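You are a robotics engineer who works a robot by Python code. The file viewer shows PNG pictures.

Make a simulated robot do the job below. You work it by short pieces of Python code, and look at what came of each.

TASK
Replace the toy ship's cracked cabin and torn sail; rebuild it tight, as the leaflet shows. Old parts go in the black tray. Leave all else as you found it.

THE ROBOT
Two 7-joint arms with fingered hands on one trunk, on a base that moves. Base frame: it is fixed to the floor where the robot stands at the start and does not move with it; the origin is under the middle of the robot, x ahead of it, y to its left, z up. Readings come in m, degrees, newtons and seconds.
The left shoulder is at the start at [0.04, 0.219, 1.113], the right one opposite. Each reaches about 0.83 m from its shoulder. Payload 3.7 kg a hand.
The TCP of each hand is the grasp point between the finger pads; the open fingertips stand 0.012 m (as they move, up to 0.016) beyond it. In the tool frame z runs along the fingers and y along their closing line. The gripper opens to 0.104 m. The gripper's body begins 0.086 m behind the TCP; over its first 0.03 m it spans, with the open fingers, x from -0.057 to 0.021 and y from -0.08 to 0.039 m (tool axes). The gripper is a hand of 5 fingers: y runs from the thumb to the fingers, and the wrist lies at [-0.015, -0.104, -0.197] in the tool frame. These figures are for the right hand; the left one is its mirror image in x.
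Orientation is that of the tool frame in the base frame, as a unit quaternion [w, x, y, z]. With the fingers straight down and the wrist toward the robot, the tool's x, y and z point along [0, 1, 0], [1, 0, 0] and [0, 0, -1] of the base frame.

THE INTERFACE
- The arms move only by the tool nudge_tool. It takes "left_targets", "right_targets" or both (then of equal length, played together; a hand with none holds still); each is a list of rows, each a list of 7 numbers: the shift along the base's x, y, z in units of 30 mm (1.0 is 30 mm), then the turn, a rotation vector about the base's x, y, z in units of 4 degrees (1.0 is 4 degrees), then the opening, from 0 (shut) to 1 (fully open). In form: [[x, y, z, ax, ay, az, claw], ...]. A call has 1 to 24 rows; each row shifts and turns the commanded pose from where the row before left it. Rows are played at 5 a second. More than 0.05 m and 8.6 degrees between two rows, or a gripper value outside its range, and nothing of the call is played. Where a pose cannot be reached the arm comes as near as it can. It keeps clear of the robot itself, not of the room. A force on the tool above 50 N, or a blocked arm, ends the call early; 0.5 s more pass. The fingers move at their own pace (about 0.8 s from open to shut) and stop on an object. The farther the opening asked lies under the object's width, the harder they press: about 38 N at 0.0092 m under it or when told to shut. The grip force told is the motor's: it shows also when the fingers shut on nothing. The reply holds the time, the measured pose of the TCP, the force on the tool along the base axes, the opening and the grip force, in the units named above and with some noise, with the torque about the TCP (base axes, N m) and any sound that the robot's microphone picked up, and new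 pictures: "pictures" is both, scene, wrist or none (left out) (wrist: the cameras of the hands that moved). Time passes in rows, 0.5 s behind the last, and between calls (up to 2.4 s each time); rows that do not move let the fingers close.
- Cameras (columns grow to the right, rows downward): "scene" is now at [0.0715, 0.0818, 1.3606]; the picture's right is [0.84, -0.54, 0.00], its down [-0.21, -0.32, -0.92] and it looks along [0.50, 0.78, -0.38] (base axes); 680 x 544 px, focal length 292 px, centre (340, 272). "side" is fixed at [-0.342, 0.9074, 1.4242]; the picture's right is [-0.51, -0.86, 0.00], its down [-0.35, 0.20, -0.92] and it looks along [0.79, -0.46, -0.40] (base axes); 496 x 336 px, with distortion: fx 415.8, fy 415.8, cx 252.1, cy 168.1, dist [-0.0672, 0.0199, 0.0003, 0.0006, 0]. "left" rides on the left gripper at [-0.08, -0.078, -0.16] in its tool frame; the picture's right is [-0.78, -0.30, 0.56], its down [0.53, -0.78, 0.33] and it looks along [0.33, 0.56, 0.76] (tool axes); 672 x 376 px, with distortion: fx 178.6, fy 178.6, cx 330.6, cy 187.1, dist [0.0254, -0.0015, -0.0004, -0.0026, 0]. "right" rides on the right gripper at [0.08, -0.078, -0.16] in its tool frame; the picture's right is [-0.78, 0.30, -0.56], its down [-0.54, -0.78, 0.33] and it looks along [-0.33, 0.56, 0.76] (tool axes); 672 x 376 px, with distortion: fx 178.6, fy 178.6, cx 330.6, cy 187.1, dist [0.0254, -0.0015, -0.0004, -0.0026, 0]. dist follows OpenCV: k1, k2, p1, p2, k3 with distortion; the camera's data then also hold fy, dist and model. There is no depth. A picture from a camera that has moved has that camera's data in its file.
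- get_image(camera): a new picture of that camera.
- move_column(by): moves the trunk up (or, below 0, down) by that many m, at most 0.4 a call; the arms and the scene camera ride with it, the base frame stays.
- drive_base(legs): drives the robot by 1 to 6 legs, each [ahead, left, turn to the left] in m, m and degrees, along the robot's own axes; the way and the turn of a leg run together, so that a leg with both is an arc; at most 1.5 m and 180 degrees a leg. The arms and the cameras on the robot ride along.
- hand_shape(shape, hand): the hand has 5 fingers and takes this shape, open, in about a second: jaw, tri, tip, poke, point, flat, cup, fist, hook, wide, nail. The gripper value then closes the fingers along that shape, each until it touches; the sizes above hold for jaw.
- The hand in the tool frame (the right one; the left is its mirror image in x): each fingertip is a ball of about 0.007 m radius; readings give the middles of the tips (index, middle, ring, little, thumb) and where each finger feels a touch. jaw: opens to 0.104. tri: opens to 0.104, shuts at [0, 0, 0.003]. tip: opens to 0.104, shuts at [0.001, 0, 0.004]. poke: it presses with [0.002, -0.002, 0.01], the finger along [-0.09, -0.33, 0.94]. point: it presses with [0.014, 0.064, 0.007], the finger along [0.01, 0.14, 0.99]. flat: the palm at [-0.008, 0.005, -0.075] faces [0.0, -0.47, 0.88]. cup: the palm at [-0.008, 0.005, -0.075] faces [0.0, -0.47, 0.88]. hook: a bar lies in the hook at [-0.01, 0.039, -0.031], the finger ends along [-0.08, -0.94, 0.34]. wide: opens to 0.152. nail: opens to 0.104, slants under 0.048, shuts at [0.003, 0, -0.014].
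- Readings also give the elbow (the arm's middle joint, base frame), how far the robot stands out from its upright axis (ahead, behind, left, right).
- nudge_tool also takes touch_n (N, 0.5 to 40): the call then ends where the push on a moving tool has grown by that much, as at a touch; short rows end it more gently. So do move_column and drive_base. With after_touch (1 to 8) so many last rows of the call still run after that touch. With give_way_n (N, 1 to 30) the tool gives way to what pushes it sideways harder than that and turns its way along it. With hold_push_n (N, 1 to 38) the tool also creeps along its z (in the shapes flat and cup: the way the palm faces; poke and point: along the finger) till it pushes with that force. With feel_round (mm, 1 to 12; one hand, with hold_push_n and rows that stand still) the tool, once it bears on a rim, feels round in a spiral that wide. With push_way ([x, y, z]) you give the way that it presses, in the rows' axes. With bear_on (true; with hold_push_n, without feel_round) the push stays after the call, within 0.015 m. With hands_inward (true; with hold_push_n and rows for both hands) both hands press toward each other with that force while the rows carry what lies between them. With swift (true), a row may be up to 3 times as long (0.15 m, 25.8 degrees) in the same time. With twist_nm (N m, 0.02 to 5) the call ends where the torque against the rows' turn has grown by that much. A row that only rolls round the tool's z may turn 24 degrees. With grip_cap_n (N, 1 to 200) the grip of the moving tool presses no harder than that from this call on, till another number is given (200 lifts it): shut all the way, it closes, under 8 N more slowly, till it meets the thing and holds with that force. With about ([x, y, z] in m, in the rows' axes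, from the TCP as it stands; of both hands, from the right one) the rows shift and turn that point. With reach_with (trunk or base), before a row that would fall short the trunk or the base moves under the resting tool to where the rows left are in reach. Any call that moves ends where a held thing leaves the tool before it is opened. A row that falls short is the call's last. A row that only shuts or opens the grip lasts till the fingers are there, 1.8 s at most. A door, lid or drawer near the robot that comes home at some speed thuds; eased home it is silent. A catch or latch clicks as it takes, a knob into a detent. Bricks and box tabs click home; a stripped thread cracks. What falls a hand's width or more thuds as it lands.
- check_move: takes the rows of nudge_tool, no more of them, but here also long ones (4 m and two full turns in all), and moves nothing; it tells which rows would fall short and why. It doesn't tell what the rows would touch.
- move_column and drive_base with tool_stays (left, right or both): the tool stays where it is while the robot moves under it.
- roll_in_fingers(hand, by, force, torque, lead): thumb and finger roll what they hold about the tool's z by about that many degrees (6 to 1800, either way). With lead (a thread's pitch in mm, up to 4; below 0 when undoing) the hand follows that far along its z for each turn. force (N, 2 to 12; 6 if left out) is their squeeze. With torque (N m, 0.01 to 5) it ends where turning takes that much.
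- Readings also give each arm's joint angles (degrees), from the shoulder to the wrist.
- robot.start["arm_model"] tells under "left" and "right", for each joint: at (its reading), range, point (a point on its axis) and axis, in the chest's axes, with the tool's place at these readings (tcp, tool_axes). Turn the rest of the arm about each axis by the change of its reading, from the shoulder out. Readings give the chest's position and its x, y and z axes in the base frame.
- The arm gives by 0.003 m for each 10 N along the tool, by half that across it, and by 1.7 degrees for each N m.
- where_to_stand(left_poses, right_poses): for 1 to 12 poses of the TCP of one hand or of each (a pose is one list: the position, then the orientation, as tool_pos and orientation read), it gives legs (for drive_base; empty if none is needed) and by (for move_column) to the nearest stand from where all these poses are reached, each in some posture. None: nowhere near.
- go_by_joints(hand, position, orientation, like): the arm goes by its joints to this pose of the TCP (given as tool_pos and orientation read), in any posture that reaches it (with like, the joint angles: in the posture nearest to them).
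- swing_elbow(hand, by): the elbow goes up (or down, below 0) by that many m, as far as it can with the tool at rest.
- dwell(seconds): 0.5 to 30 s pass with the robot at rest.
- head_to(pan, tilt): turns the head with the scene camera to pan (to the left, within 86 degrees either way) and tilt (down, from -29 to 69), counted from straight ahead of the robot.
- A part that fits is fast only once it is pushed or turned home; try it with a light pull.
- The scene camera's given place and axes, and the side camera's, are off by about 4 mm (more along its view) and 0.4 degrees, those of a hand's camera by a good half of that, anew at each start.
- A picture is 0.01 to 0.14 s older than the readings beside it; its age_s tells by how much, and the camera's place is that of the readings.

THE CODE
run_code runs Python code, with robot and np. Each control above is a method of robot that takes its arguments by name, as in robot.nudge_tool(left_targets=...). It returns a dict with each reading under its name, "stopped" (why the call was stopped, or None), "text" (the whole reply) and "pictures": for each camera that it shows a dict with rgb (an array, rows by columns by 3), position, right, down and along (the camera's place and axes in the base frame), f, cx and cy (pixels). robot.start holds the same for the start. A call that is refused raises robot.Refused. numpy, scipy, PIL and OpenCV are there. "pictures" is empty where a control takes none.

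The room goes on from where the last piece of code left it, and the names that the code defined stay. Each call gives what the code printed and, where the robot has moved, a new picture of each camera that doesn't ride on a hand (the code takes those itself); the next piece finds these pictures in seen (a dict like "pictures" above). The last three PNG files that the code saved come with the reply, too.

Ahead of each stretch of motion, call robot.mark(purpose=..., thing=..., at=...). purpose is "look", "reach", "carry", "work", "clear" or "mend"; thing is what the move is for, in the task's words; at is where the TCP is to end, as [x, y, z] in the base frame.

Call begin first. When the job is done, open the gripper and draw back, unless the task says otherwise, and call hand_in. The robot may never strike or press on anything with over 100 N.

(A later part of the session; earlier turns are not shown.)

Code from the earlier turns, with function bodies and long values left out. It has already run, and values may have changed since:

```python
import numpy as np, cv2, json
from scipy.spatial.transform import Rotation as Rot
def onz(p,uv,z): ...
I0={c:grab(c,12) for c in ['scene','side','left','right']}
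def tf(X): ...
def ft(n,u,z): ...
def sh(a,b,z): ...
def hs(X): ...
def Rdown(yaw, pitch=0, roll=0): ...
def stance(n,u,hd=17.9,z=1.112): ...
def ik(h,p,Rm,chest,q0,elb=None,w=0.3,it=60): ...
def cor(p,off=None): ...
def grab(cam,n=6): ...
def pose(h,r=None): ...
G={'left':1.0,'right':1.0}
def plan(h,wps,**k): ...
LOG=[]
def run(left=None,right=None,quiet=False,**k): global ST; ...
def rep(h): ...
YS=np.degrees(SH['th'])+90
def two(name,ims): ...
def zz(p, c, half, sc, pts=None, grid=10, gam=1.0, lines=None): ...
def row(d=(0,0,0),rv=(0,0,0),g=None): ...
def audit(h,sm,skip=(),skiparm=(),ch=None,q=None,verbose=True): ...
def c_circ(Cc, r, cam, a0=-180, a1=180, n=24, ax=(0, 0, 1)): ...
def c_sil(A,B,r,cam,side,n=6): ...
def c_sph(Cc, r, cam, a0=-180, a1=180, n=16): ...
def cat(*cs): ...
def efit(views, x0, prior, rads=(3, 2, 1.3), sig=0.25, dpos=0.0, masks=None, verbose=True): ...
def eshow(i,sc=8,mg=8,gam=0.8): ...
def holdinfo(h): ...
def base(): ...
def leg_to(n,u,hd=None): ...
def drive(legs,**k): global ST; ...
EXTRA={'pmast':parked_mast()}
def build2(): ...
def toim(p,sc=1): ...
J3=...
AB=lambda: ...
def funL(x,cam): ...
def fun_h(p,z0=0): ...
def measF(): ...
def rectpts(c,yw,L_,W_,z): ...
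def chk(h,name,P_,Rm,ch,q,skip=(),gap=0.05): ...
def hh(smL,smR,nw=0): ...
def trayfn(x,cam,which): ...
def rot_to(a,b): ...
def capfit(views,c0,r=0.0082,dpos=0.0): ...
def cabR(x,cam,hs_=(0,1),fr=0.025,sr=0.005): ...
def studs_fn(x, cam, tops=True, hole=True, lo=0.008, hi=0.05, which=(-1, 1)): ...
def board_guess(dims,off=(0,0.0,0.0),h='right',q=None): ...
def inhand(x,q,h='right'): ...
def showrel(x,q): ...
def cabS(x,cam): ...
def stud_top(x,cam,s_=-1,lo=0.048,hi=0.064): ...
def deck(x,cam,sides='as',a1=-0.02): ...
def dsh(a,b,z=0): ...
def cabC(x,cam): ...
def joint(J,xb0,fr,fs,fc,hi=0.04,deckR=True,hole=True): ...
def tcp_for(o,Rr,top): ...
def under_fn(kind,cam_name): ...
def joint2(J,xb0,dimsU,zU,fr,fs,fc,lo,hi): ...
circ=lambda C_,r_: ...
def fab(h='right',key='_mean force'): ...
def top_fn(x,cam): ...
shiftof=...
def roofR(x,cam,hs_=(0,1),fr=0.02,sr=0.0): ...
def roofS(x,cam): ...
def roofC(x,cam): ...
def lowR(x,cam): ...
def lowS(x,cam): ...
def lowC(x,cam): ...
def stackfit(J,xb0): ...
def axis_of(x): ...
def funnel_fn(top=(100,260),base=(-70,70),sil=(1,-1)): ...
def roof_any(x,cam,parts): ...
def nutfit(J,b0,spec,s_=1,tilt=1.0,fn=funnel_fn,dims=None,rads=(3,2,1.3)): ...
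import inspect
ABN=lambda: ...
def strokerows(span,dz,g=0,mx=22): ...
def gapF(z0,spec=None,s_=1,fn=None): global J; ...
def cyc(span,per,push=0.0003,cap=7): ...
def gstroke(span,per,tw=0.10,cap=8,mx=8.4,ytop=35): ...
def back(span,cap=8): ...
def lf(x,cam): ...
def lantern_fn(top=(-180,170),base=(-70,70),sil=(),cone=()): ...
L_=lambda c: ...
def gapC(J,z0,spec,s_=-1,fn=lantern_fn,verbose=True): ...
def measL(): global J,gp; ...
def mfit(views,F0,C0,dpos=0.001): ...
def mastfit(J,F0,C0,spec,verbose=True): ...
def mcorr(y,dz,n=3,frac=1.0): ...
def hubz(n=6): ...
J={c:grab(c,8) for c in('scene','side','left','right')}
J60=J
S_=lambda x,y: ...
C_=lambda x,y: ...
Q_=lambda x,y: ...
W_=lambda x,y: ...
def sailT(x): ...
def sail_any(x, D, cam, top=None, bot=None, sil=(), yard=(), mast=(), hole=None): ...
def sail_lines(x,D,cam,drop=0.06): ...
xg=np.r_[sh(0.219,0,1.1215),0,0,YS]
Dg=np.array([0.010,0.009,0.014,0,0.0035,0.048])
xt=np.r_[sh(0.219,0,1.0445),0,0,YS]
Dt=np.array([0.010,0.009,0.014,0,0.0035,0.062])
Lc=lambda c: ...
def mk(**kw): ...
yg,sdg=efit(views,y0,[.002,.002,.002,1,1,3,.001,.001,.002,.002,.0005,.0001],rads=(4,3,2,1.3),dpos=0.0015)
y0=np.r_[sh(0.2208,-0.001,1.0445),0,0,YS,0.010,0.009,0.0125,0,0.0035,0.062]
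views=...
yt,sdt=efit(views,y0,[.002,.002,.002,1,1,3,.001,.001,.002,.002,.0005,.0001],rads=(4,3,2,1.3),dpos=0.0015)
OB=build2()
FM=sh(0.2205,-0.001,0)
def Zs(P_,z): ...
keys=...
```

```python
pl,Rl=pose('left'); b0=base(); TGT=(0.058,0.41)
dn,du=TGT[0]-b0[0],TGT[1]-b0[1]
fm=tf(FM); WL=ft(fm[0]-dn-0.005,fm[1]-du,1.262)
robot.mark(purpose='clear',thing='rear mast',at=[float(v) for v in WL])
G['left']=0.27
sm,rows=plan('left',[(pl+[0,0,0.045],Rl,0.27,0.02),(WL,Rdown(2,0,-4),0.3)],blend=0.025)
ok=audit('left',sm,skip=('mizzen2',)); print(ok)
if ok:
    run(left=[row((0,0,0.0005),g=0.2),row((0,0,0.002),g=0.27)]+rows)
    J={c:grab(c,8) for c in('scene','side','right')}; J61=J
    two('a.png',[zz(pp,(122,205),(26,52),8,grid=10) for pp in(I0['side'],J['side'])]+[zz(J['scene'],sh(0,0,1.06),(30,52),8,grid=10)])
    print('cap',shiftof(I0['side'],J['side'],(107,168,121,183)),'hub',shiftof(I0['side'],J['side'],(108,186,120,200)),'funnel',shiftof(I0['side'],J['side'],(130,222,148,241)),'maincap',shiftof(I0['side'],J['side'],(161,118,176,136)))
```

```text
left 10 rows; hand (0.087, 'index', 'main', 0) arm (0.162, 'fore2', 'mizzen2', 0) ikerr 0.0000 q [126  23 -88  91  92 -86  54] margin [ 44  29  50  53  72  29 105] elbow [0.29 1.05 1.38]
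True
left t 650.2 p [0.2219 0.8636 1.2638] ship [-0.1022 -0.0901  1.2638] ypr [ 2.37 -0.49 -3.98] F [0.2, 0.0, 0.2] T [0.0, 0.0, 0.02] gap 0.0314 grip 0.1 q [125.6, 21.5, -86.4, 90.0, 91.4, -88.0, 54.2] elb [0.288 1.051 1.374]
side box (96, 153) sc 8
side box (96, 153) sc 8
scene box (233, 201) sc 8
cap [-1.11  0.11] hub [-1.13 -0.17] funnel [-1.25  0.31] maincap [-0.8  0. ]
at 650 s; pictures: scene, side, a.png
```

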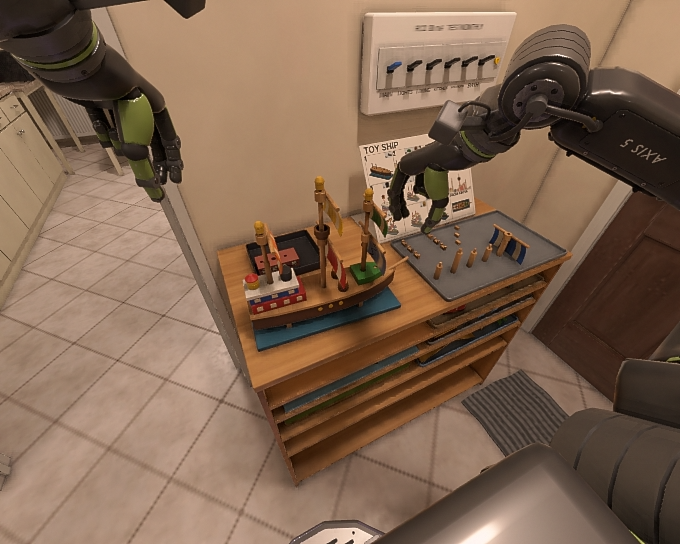

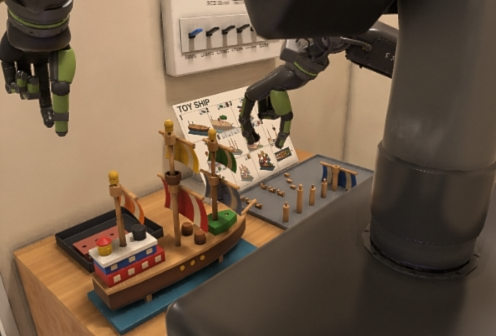

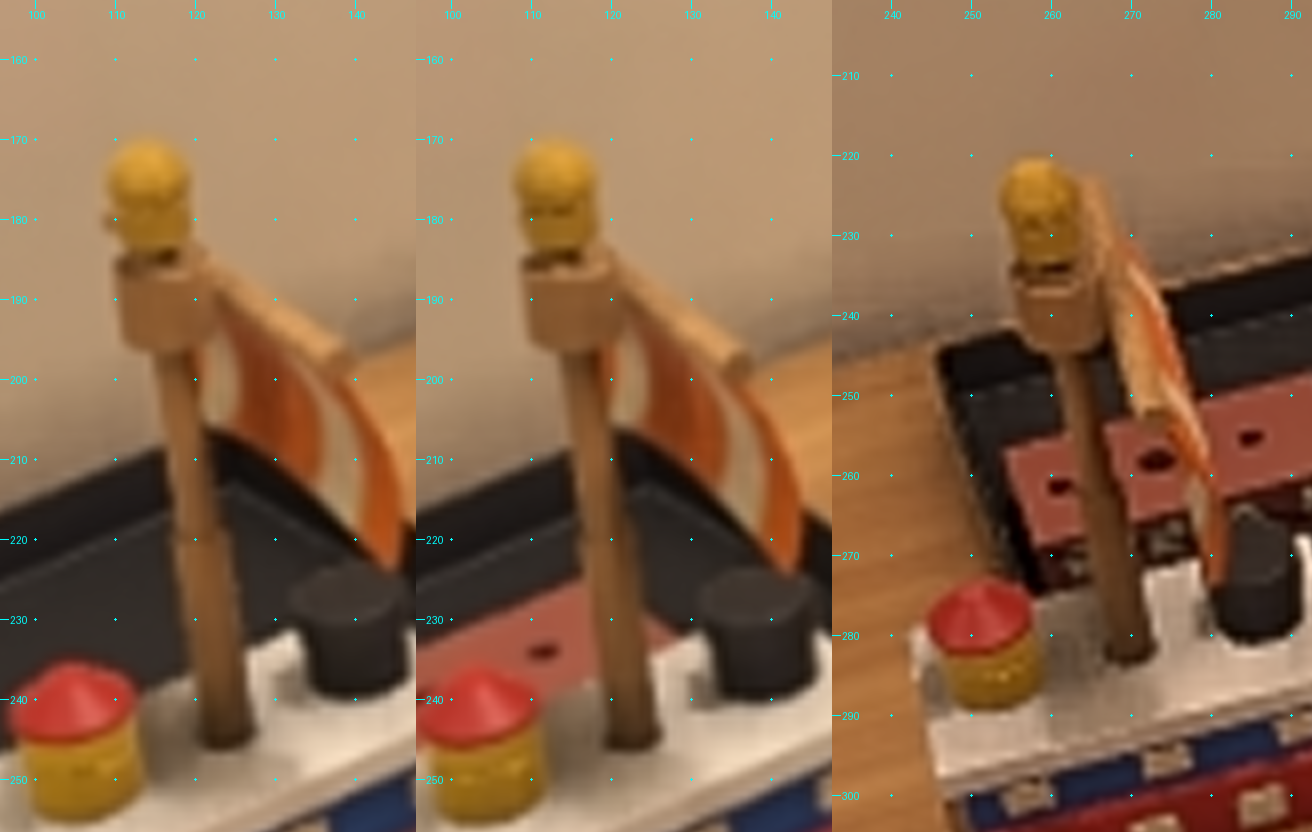

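```python
robot.mark(purpose='reach',thing='fore mast cap',at=[float(FM[0]),float(FM[1]),1.147])
leg=leg_to(*TGT); print(leg)
r=drive([leg])
J={c:grab(c,6) for c in('scene','side','left','right')}
print(hs(pose('left')[0]),tf(pose('right')[0]))
toim(J['left'],2).save('a.png'); toim(J['right'],2).save('b.png')
```

```text
[0.06781093532853308, -0.326429728247034, 0.0]
base [ 0.0642  0.4118 17.1   ] t 653.2 stopped None stands [0.541, 0.318, 0.377, 0.594] {}
[ 0.2198 -0.0045  1.263 ] [0.4627 0.1011 1.1694]
at 653 s; pictures: scene, side, a.png, b.png
```

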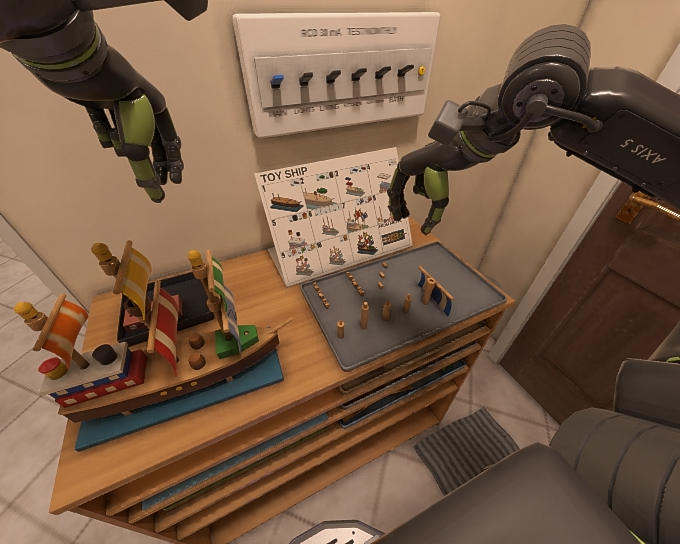

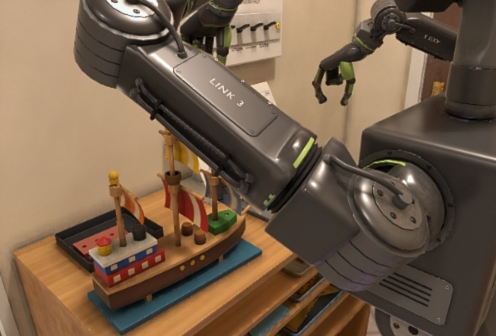

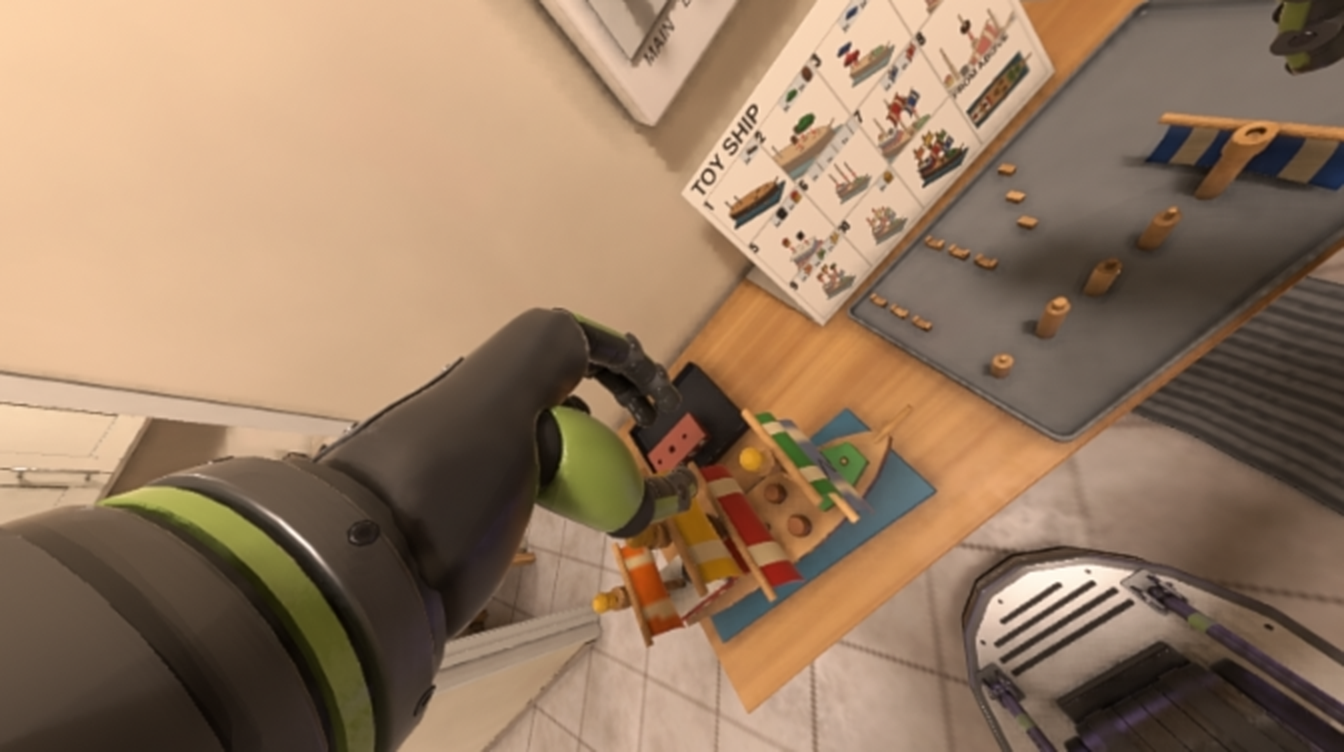

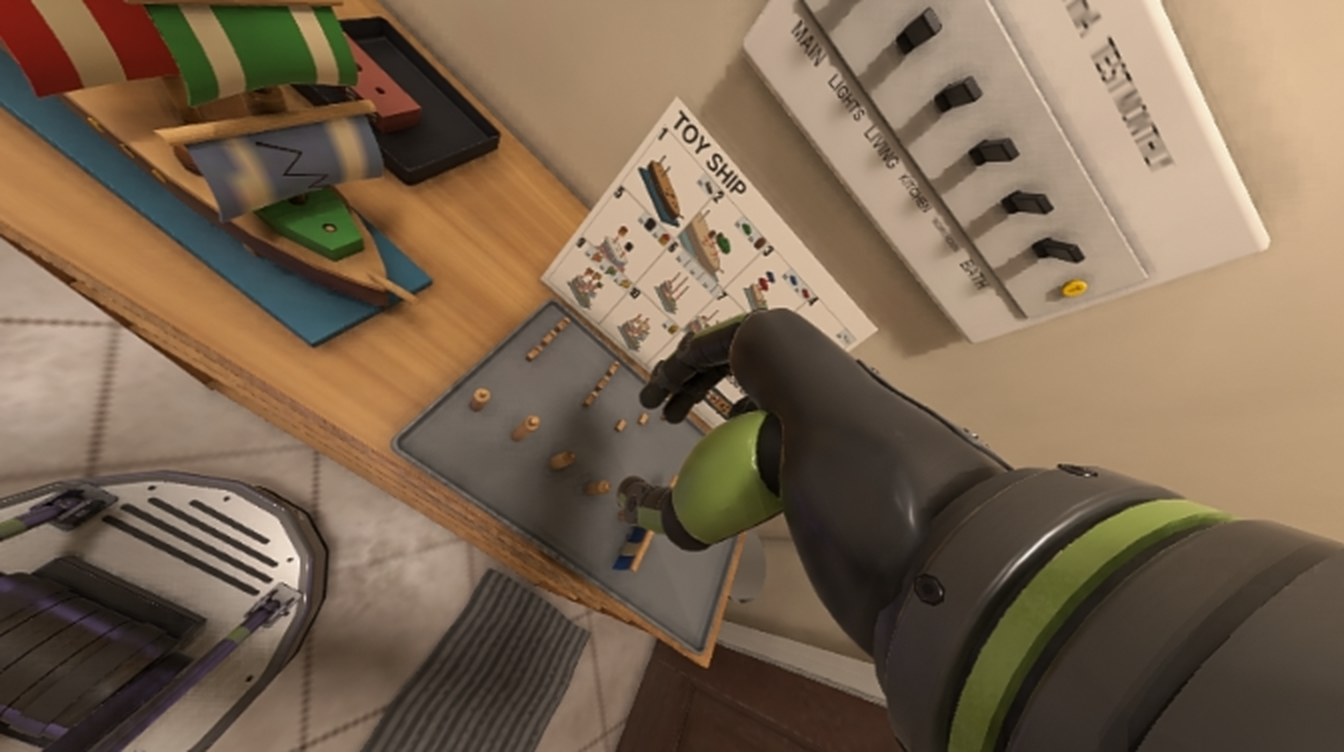

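```python
J62=J
r=robot.move_column(by=-0.068); ST=r; LOG.append(r); rep('left'); print(r['chest position'])
J={c:grab(c,6) for c in('scene','side','left','right')}; J63=J
cC=Zs(FM,1.151)
two('a.png',[zz(J['left'],cC,(45,40),8,grid=10),zz(J['scene'],cC,(40,40),8,grid=10)])
toim(J['right'],2).save('b.png')
```

```text
left t 654.6 p [0.3808 0.5726 1.197 ] ship [ 0.2186 -0.0061  1.197 ] ypr [ 2.05 -0.49 -4.3 ] F [0.3, 0.4, -0.6] T [0.0, 0.0, -0.01] gap 0.0314 grip 0.0 q [125.8, 21.3, -86.6, 89.8, 91.4, -88.1, 54.0] elb [0.352 0.725 1.309]
[-0.0673, 0.409, 1.1289]
left box (307, 182) sc 8
scene box (136, 172) sc 8
at 655 s; pictures: scene, side, a.png, b.png
```

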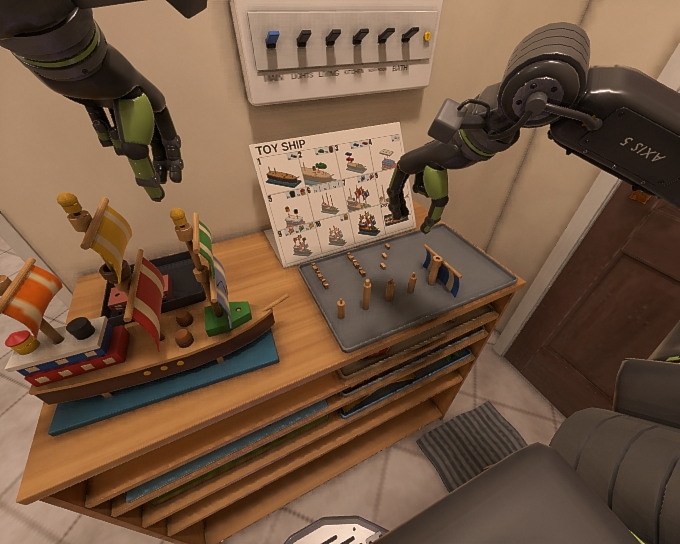

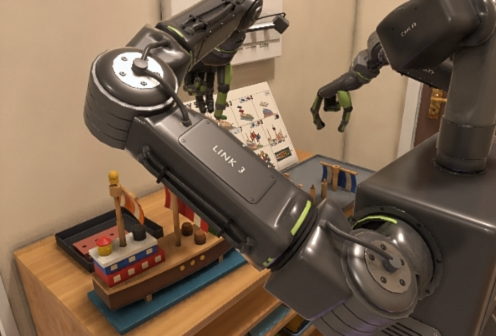

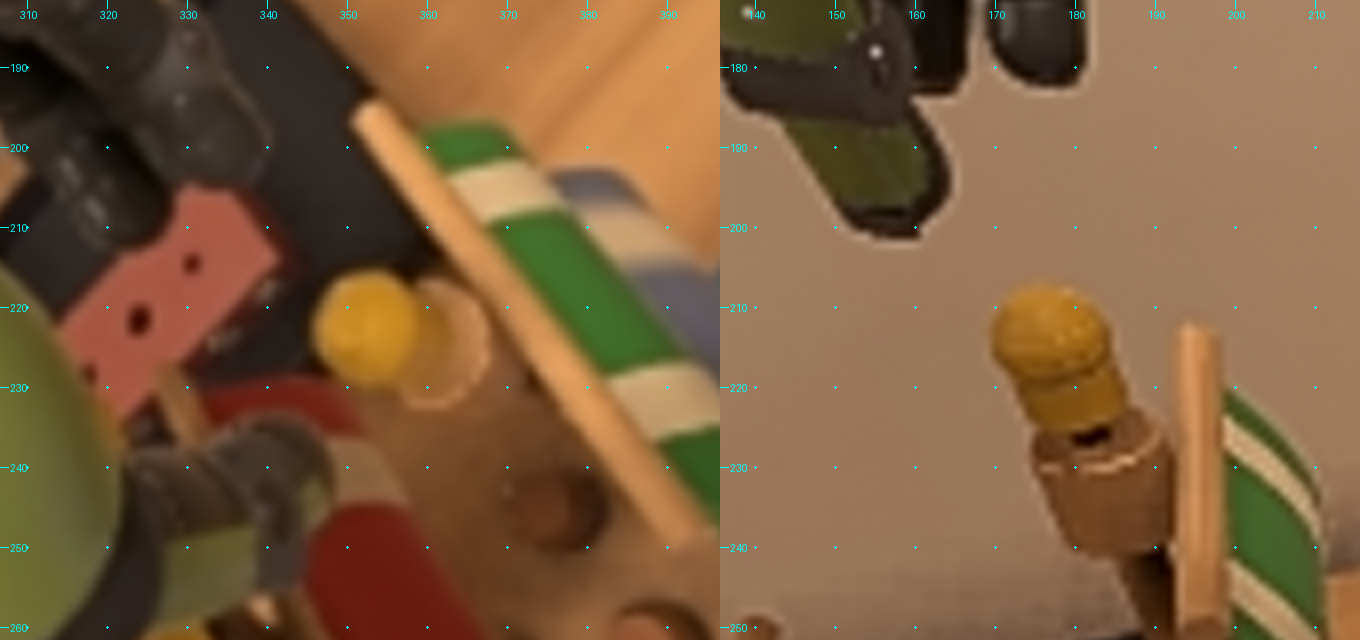

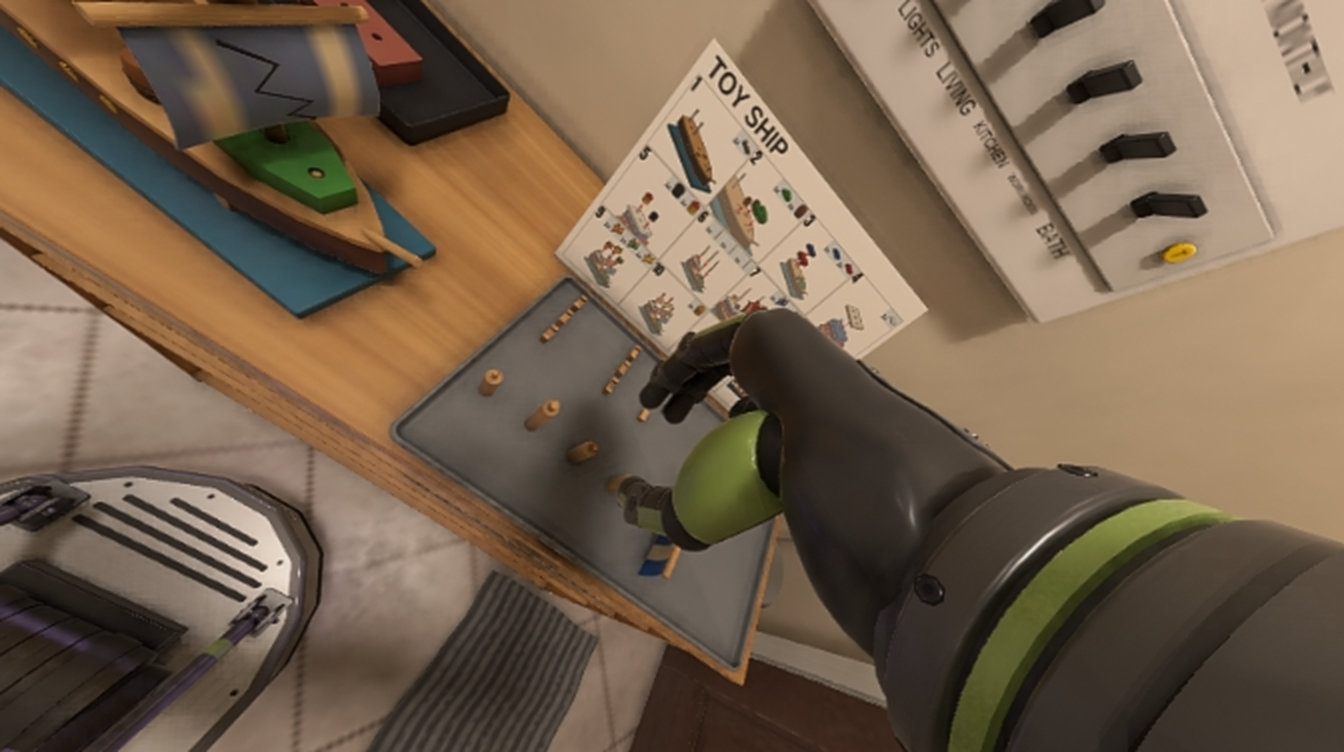

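```python
xc,sd=capfit([(J['left'],-150,150),(J['scene'],-110,110)],cC,dpos=0.0); print(hs(xc[:3]),xc[3],sd); im1=[eshow(0,10),eshow(1,10)]
xc2,sd=capfit([(J['left'],-150,150),(J62['left'],-150,150)],xc[:3],dpos=0.0); print('left only',hs(xc2[:3]),xc2[3],sd)
xc3,sd=capfit([(J['scene'],-110,110),(J62['scene'],-110,110),(J60['scene'],-110,110),(J60['side'],-100,100)],xc[:3],dpos=0.001); print('scene+side',hs(xc3[:3]),xc3[3],sd)
two('c.png',im1)
pl,Rl=pose('left'); print(hs(pl))
```

```text
fit: ['left 14/16 med 0.28', 'scene 15/16 med 0.23']
[ 0.2203 -0.0008  1.1485] 0.00866261425727069 [0.0002 0.0002 0.0003 0.0001]
fit: ['left 15/16 med 0.21', 'left 13/16 med 0.07']
left only [ 0.2197 -0.0005  1.1487] 0.008511279789368307 [0.0004 0.0005 0.001  0.0001]
fit: ['scene 16/16 med 0.15', 'scene 16/16 med 0.18', 'scene 12/16 med 0.22', 'side 14/16 med 0.30']
scene+side [ 0.2204 -0.0005  1.1493] 0.00850939442618964 [0.001  0.0005 0.0007 0.0001]
[ 0.2186 -0.0061  1.197 ]
at 655 s; pictures: c.png
```

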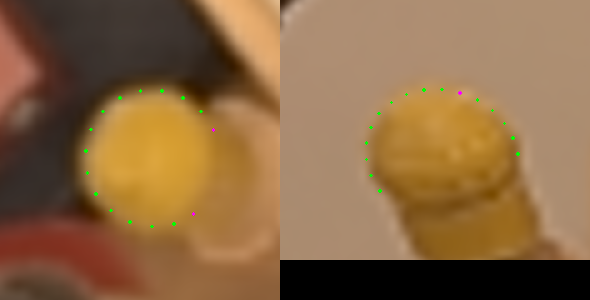

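```python
CAP=sh(0.2201,-0.0006,1.1488)
def capm(y,cam,neck=True,low=True,hub=True,hb=True):
    C=y[:3]; cs=[c_sph(C,0.0085,cam,-100,100,14)]
    if neck: cs.append(c_circ(C-[0,0,y[3]],0.0080,cam,-55,55,8))
    if low: cs+= [c_circ(C-[0,0,y[4]],y[7],cam,-55,55,8),c_sil(C-[0,0,0.009],C-[0,0,0.014],y[7],cam,1,3),c_sil(C-[0,0,0.009],C-[0,0,0.014],y[7],cam,-1,3)]
    if hub: cs.append(c_circ(C-[0,0,y[5]],y[8],cam,-70,70,10))
    if hb: cs+=[c_circ(C-[0,0,y[6]],y[8],cam,-60,60,10),c_sil(C-[0,0,0.024],C-[0,0,0.034],y[8],cam,-1,4)]
    return cat(*cs)
yc,sd=efit([(J['scene'],capm),(J62['scene'],capm)],np.r_[CAP,0.0055,0.016,0.0195,0.0375,0.0073,0.0102],[.0005,.0005,.0005,.002,.002,.002,.002,.0005,.0005],rads=(3,2,1.3),dpos=0.0007)
print(hs(yc[:3]),yc[3:]*1000,sd[3:]*1000)
two('a.png',[eshow(0,14),eshow(1,14),zz(J3['right'],CAP-[0,0,0.01],(45,45),7,grid=0)])
```

```text
fit: ['scene 50/60 med 0.13', 'scene 45/60 med 0.12']
[ 0.2202 -0.0007  1.1487] [ 3.8229 15.4923 19.6083 35.4304  7.7639 10.6876] [0.2029 0.2123 0.2337 0.2484 0.0949 0.1783]
right box (395, 26) sc 7
at 655 s; pictures: a.png
```

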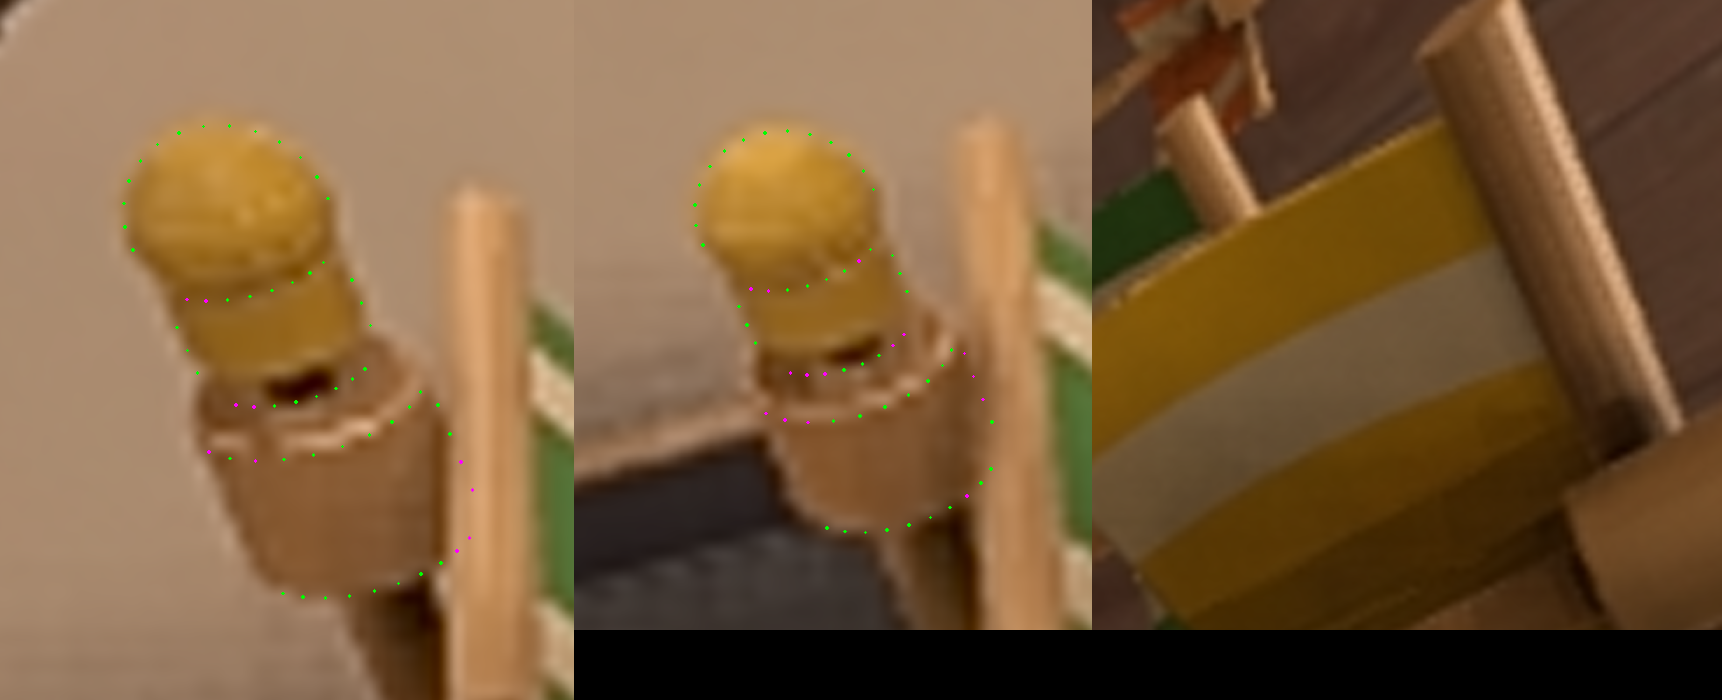

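```python
RC_=Rdown(2,0,0); PC=CAP+[0,0,-0.0042]
sm,rows=plan('left',[(PC+[0,0,0.026],RC_,0.3,0.012),(PC,RC_,0.27,0.007)],blend=0.006,ease=1.5)
ok=audit('left',sm,skip=('forecap','foremast','green')); print(ok)
if ok:
    r=run(left=rows,touch_n=2.5)
    J={c:grab(c,5) for c in('scene','left')}
    pl,Rl=pose('left'); xc,sd=capfit([(J['left'],-150,150)],CAP); print('cap in tool',Rl.T@(xc[:3]-pl),sd, 'stored',Rl.T@(CAP-pl)); holdinfo('left')
    two('b.png',[zz(J['left'],CAP,(45,40),8,grid=0,gam=0.8),zz(J['scene'],CAP,(40,40),8,grid=0,gam=0.8)])
```

```text
left 8 rows; hand (0.045, 'little', 'main', 7) arm (0.125, 'fore2', 'main', 7) ikerr 0.0000 q [120  26 -88  98  88 -81  59] margin [ 45  45  59  46  73  28 113] elbow [0.36 0.74 1.28]
True
left t 657.2 p [0.3878 0.5726 1.1437] ship [0.2203 0.0007 1.1437] ypr [ 2.27 -0.08 -0.24] F [0.5, -0.1, -0.5] T [0.01, 0.04, 0.01] gap 0.0261 grip 0.1 q [119.7, 25.1, -87.6, 97.3, 86.9, -82.2, 59.9] elb [0.358 0.746 1.276]
fit: ['left 11/16 med 0.13']
cap in tool [ 0.0005 -0.0014 -0.0058] [0.0006 0.0007 0.0013 0.0001] stored [-0.0001 -0.0013 -0.0051]
  tips [[-0.0093, 0.0211, 0.004], [0.0089, 0.0207, 0.0043], [-0.0003, -0.0213, 0.0032]] touch None meanF None
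left box (284, 179) sc 8
scene box (136, 174) sc 8
at 657 s; pictures: scene, side, b.png
```

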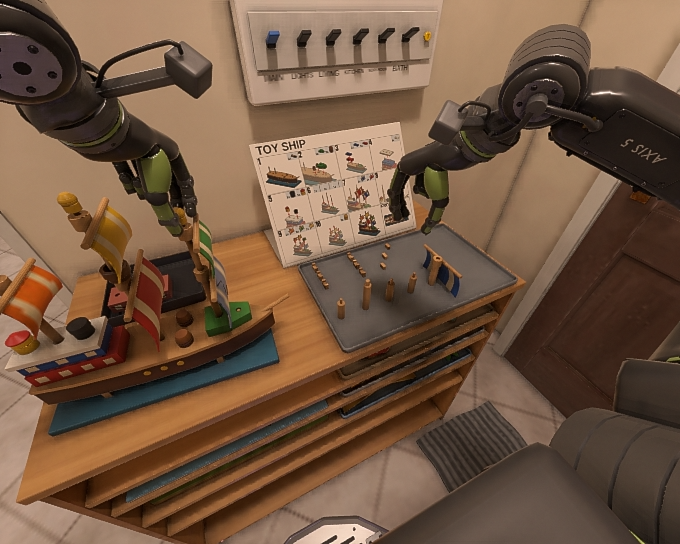

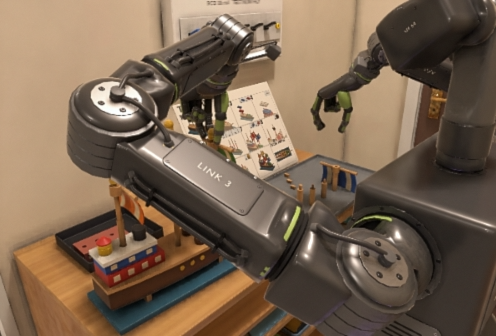

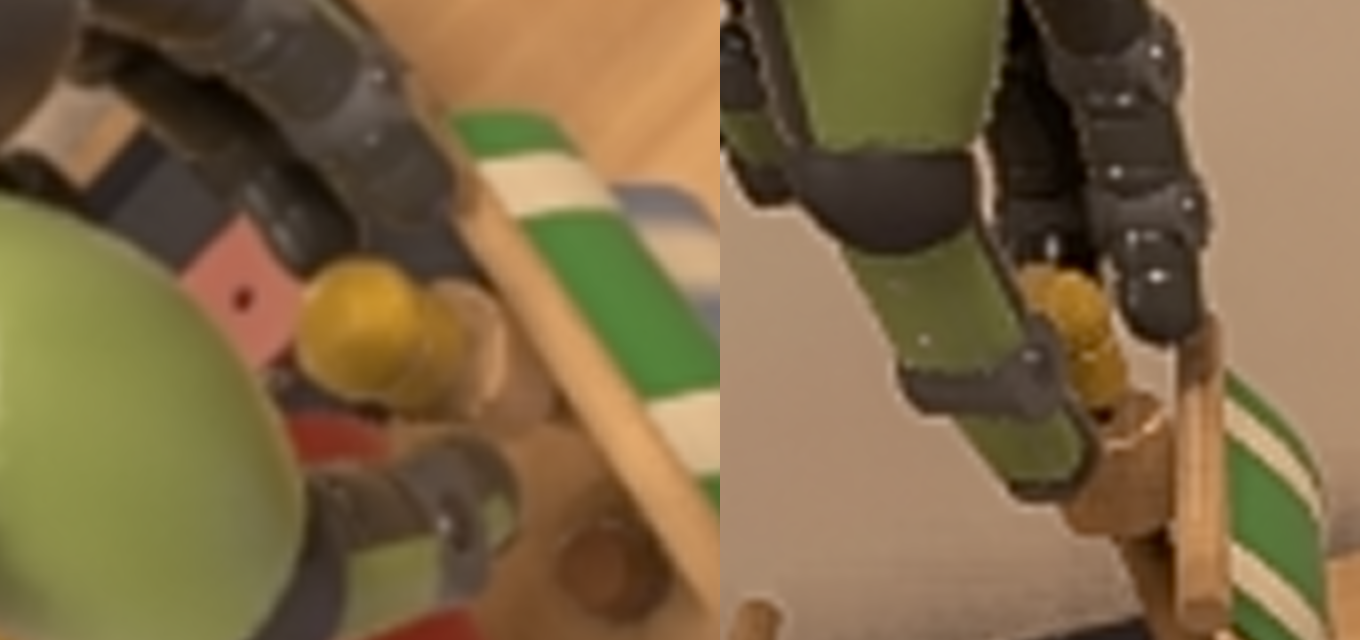

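```python
J64=J
run(left=[row(Rl@np.array([0,-0.0015,0]),g=0.2),row(g=0),row(g=0),row(g=0)],grip_cap_n=12); holdinfo('left')
Ja={c:grab(c,5) for c in('scene','left','right')}
pl,Rl=pose('left')
robot.mark(purpose='work',thing='fore mast cap',at=[float(pl[0]),float(pl[1]),1.165])
r=run(left=[row((0,0,0.001),g=0)]*5,touch_n=6.0); holdinfo('left'); print(fab('left'))
J={c:grab(c,5) for c in('scene','left','right')}
two('a.png',[zz(j['scene'],CAP-[0,0,0.02],(30,40),8,grid=10,gam=0.8) for j in(Ja,J)]+[zz(J['left'],CAP,(45,40),8,grid=0,gam=0.8)])
print('green sail shift',shiftof(Ja['scene'],J['scene'],(200,245,225,285)),'deck',shiftof(Ja['scene'],J['scene'],(228,295,260,335)))
```

```text
left t 659.1 p [0.3864 0.5725 1.1434] ship [ 0.22   -0.0007  1.1434] ypr [ 2.27 -0.08 -0.24] F [0.4, -0.5, -0.1] T [0.0, -0.03, 0.0] gap 0.0093 grip 12.2 q [119.8, 25.2, -87.5, 97.7, 86.9, -82.3, 60.1] elb [0.365 0.743 1.278]
  tips [[-0.0076, 0.0085, 0.004], [0.0097, 0.0108, 0.0029], [-0.0003, -0.0122, 0.0033]] touch [[-0.0046, 0.0056, 0.0045], [0.0059, 0.0072, 0.0027], None, None, [-0.0006, -0.0061, 0.0031]] meanF [-0.07, -0.02, -0.01]
left t 660.5 p [0.3864 0.5718 1.1482] ship [ 0.2207 -0.0009  1.1482] ypr [ 2.27 -0.08 -0.24] F [0.7, -0.4, -0.2] T [-0.01, -0.03, 0.01] gap 0.009 grip 12.0 q [120.1, 25.0, -87.2, 97.1, 87.3, -82.7, 59.7] elb [0.361 0.747 1.279]
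  tips [[-0.0076, 0.0085, 0.004], [0.0097, 0.0108, 0.0029], [0.0004, -0.0122, 0.001]] touch [[-0.0048, 0.0065, 0.0043], [0.0059, 0.0077, 0.0028], None, None, [0.0002, -0.0062, 0.002]] meanF None
[ 0.56  0.58 -0.2 ]
scene box (152, 187) sc 8
scene box (152, 187) sc 8
left box (285, 179) sc 8
green sail shift [-0.93 -2.11] deck [-0.24  0.16]
at 661 s; pictures: scene, side, a.png
```

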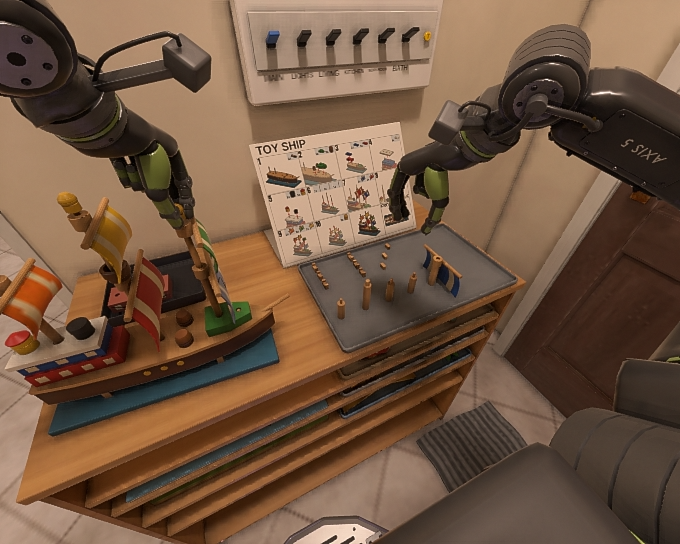

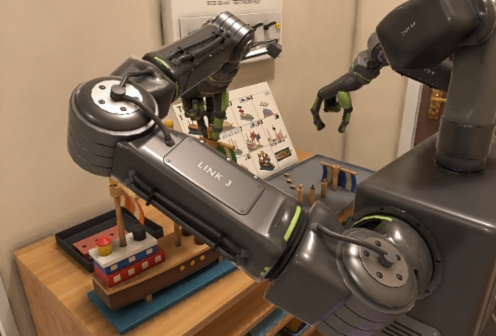

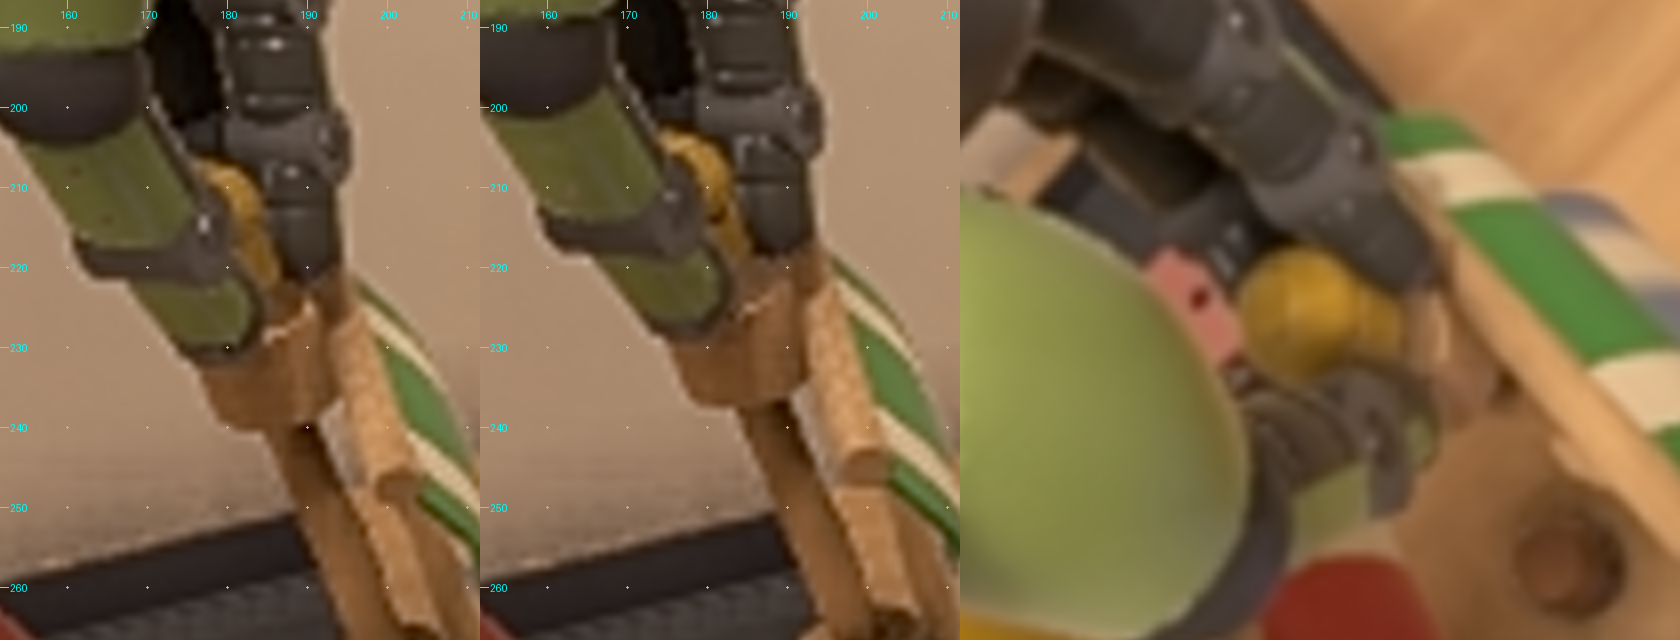

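```python
pl,Rl=pose('left')
robot.mark(purpose='mend',thing='fore mast',at=[float(pl[0]),float(pl[1]),1.1435])
# heading of the green yard now
cl=cor(J['left']); 
ya=onz(cl,(285+(1400-960)/8-.5,179+185/8-.5),1.1265); yb=onz(cl,(285+(1670-960)/8-.5,179+520/8-.5),1.1265); d=ya-yb; hy=np.degrees(np.arctan2(d[1],d[0])); print('yard heading',hy)
dyaw=float(np.clip(YS-hy,-14,0))
r=run(left=[row((0,0,-0.001),(0,0,dyaw/4),0)]*4+[row((0,0,-0.0008),g=0)]*3,touch_n=2.5); holdinfo('left'); print(fab('left'))
J={c:grab(c,6) for c in('scene','left','right')}; J65=J
two('a.png',[zz(j['scene'],CAP-[0,0,0.07],(35,70),6,grid=10,gam=0.8) for j in(J63,J)]+[zz(J['left'],CAP,(60,70),6,grid=0,gam=0.8)])
zz(J62['right'],(125,62),(100,62),6,grid=10,gam=0.8).save('b.png')
```

```text
yard heading 18.055199872636173
left t 662.3 p [0.3857 0.5729 1.1435] ship [ 0.2195 -0.0013  1.1435] ypr [-1.62 -0.24 -0.08] F [0.0, 0.1, 2.3] T [0.02, 0.0, -0.01] gap 0.009 grip 12.2 q [118.6, 26.1, -86.4, 97.7, 87.6, -80.9, 56.0] elb [0.366 0.749 1.27 ]
  tips [[-0.0076, 0.0085, 0.004], [0.0097, 0.0108, 0.0029], [0.0004, -0.0122, 0.001]] touch [[-0.0045, 0.006, 0.0034], [0.0061, 0.0064, 0.0039], None, None, [0.0002, -0.005, 0.0014]] meanF None
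[-0.1   0.02  2.3 ]
scene box (159, 186) sc 6
scene box (159, 186) sc 6
left box (267, 148) sc 6
right box (25, 0) sc 6
at 662 s; pictures: scene, side, a.png, b.png
```

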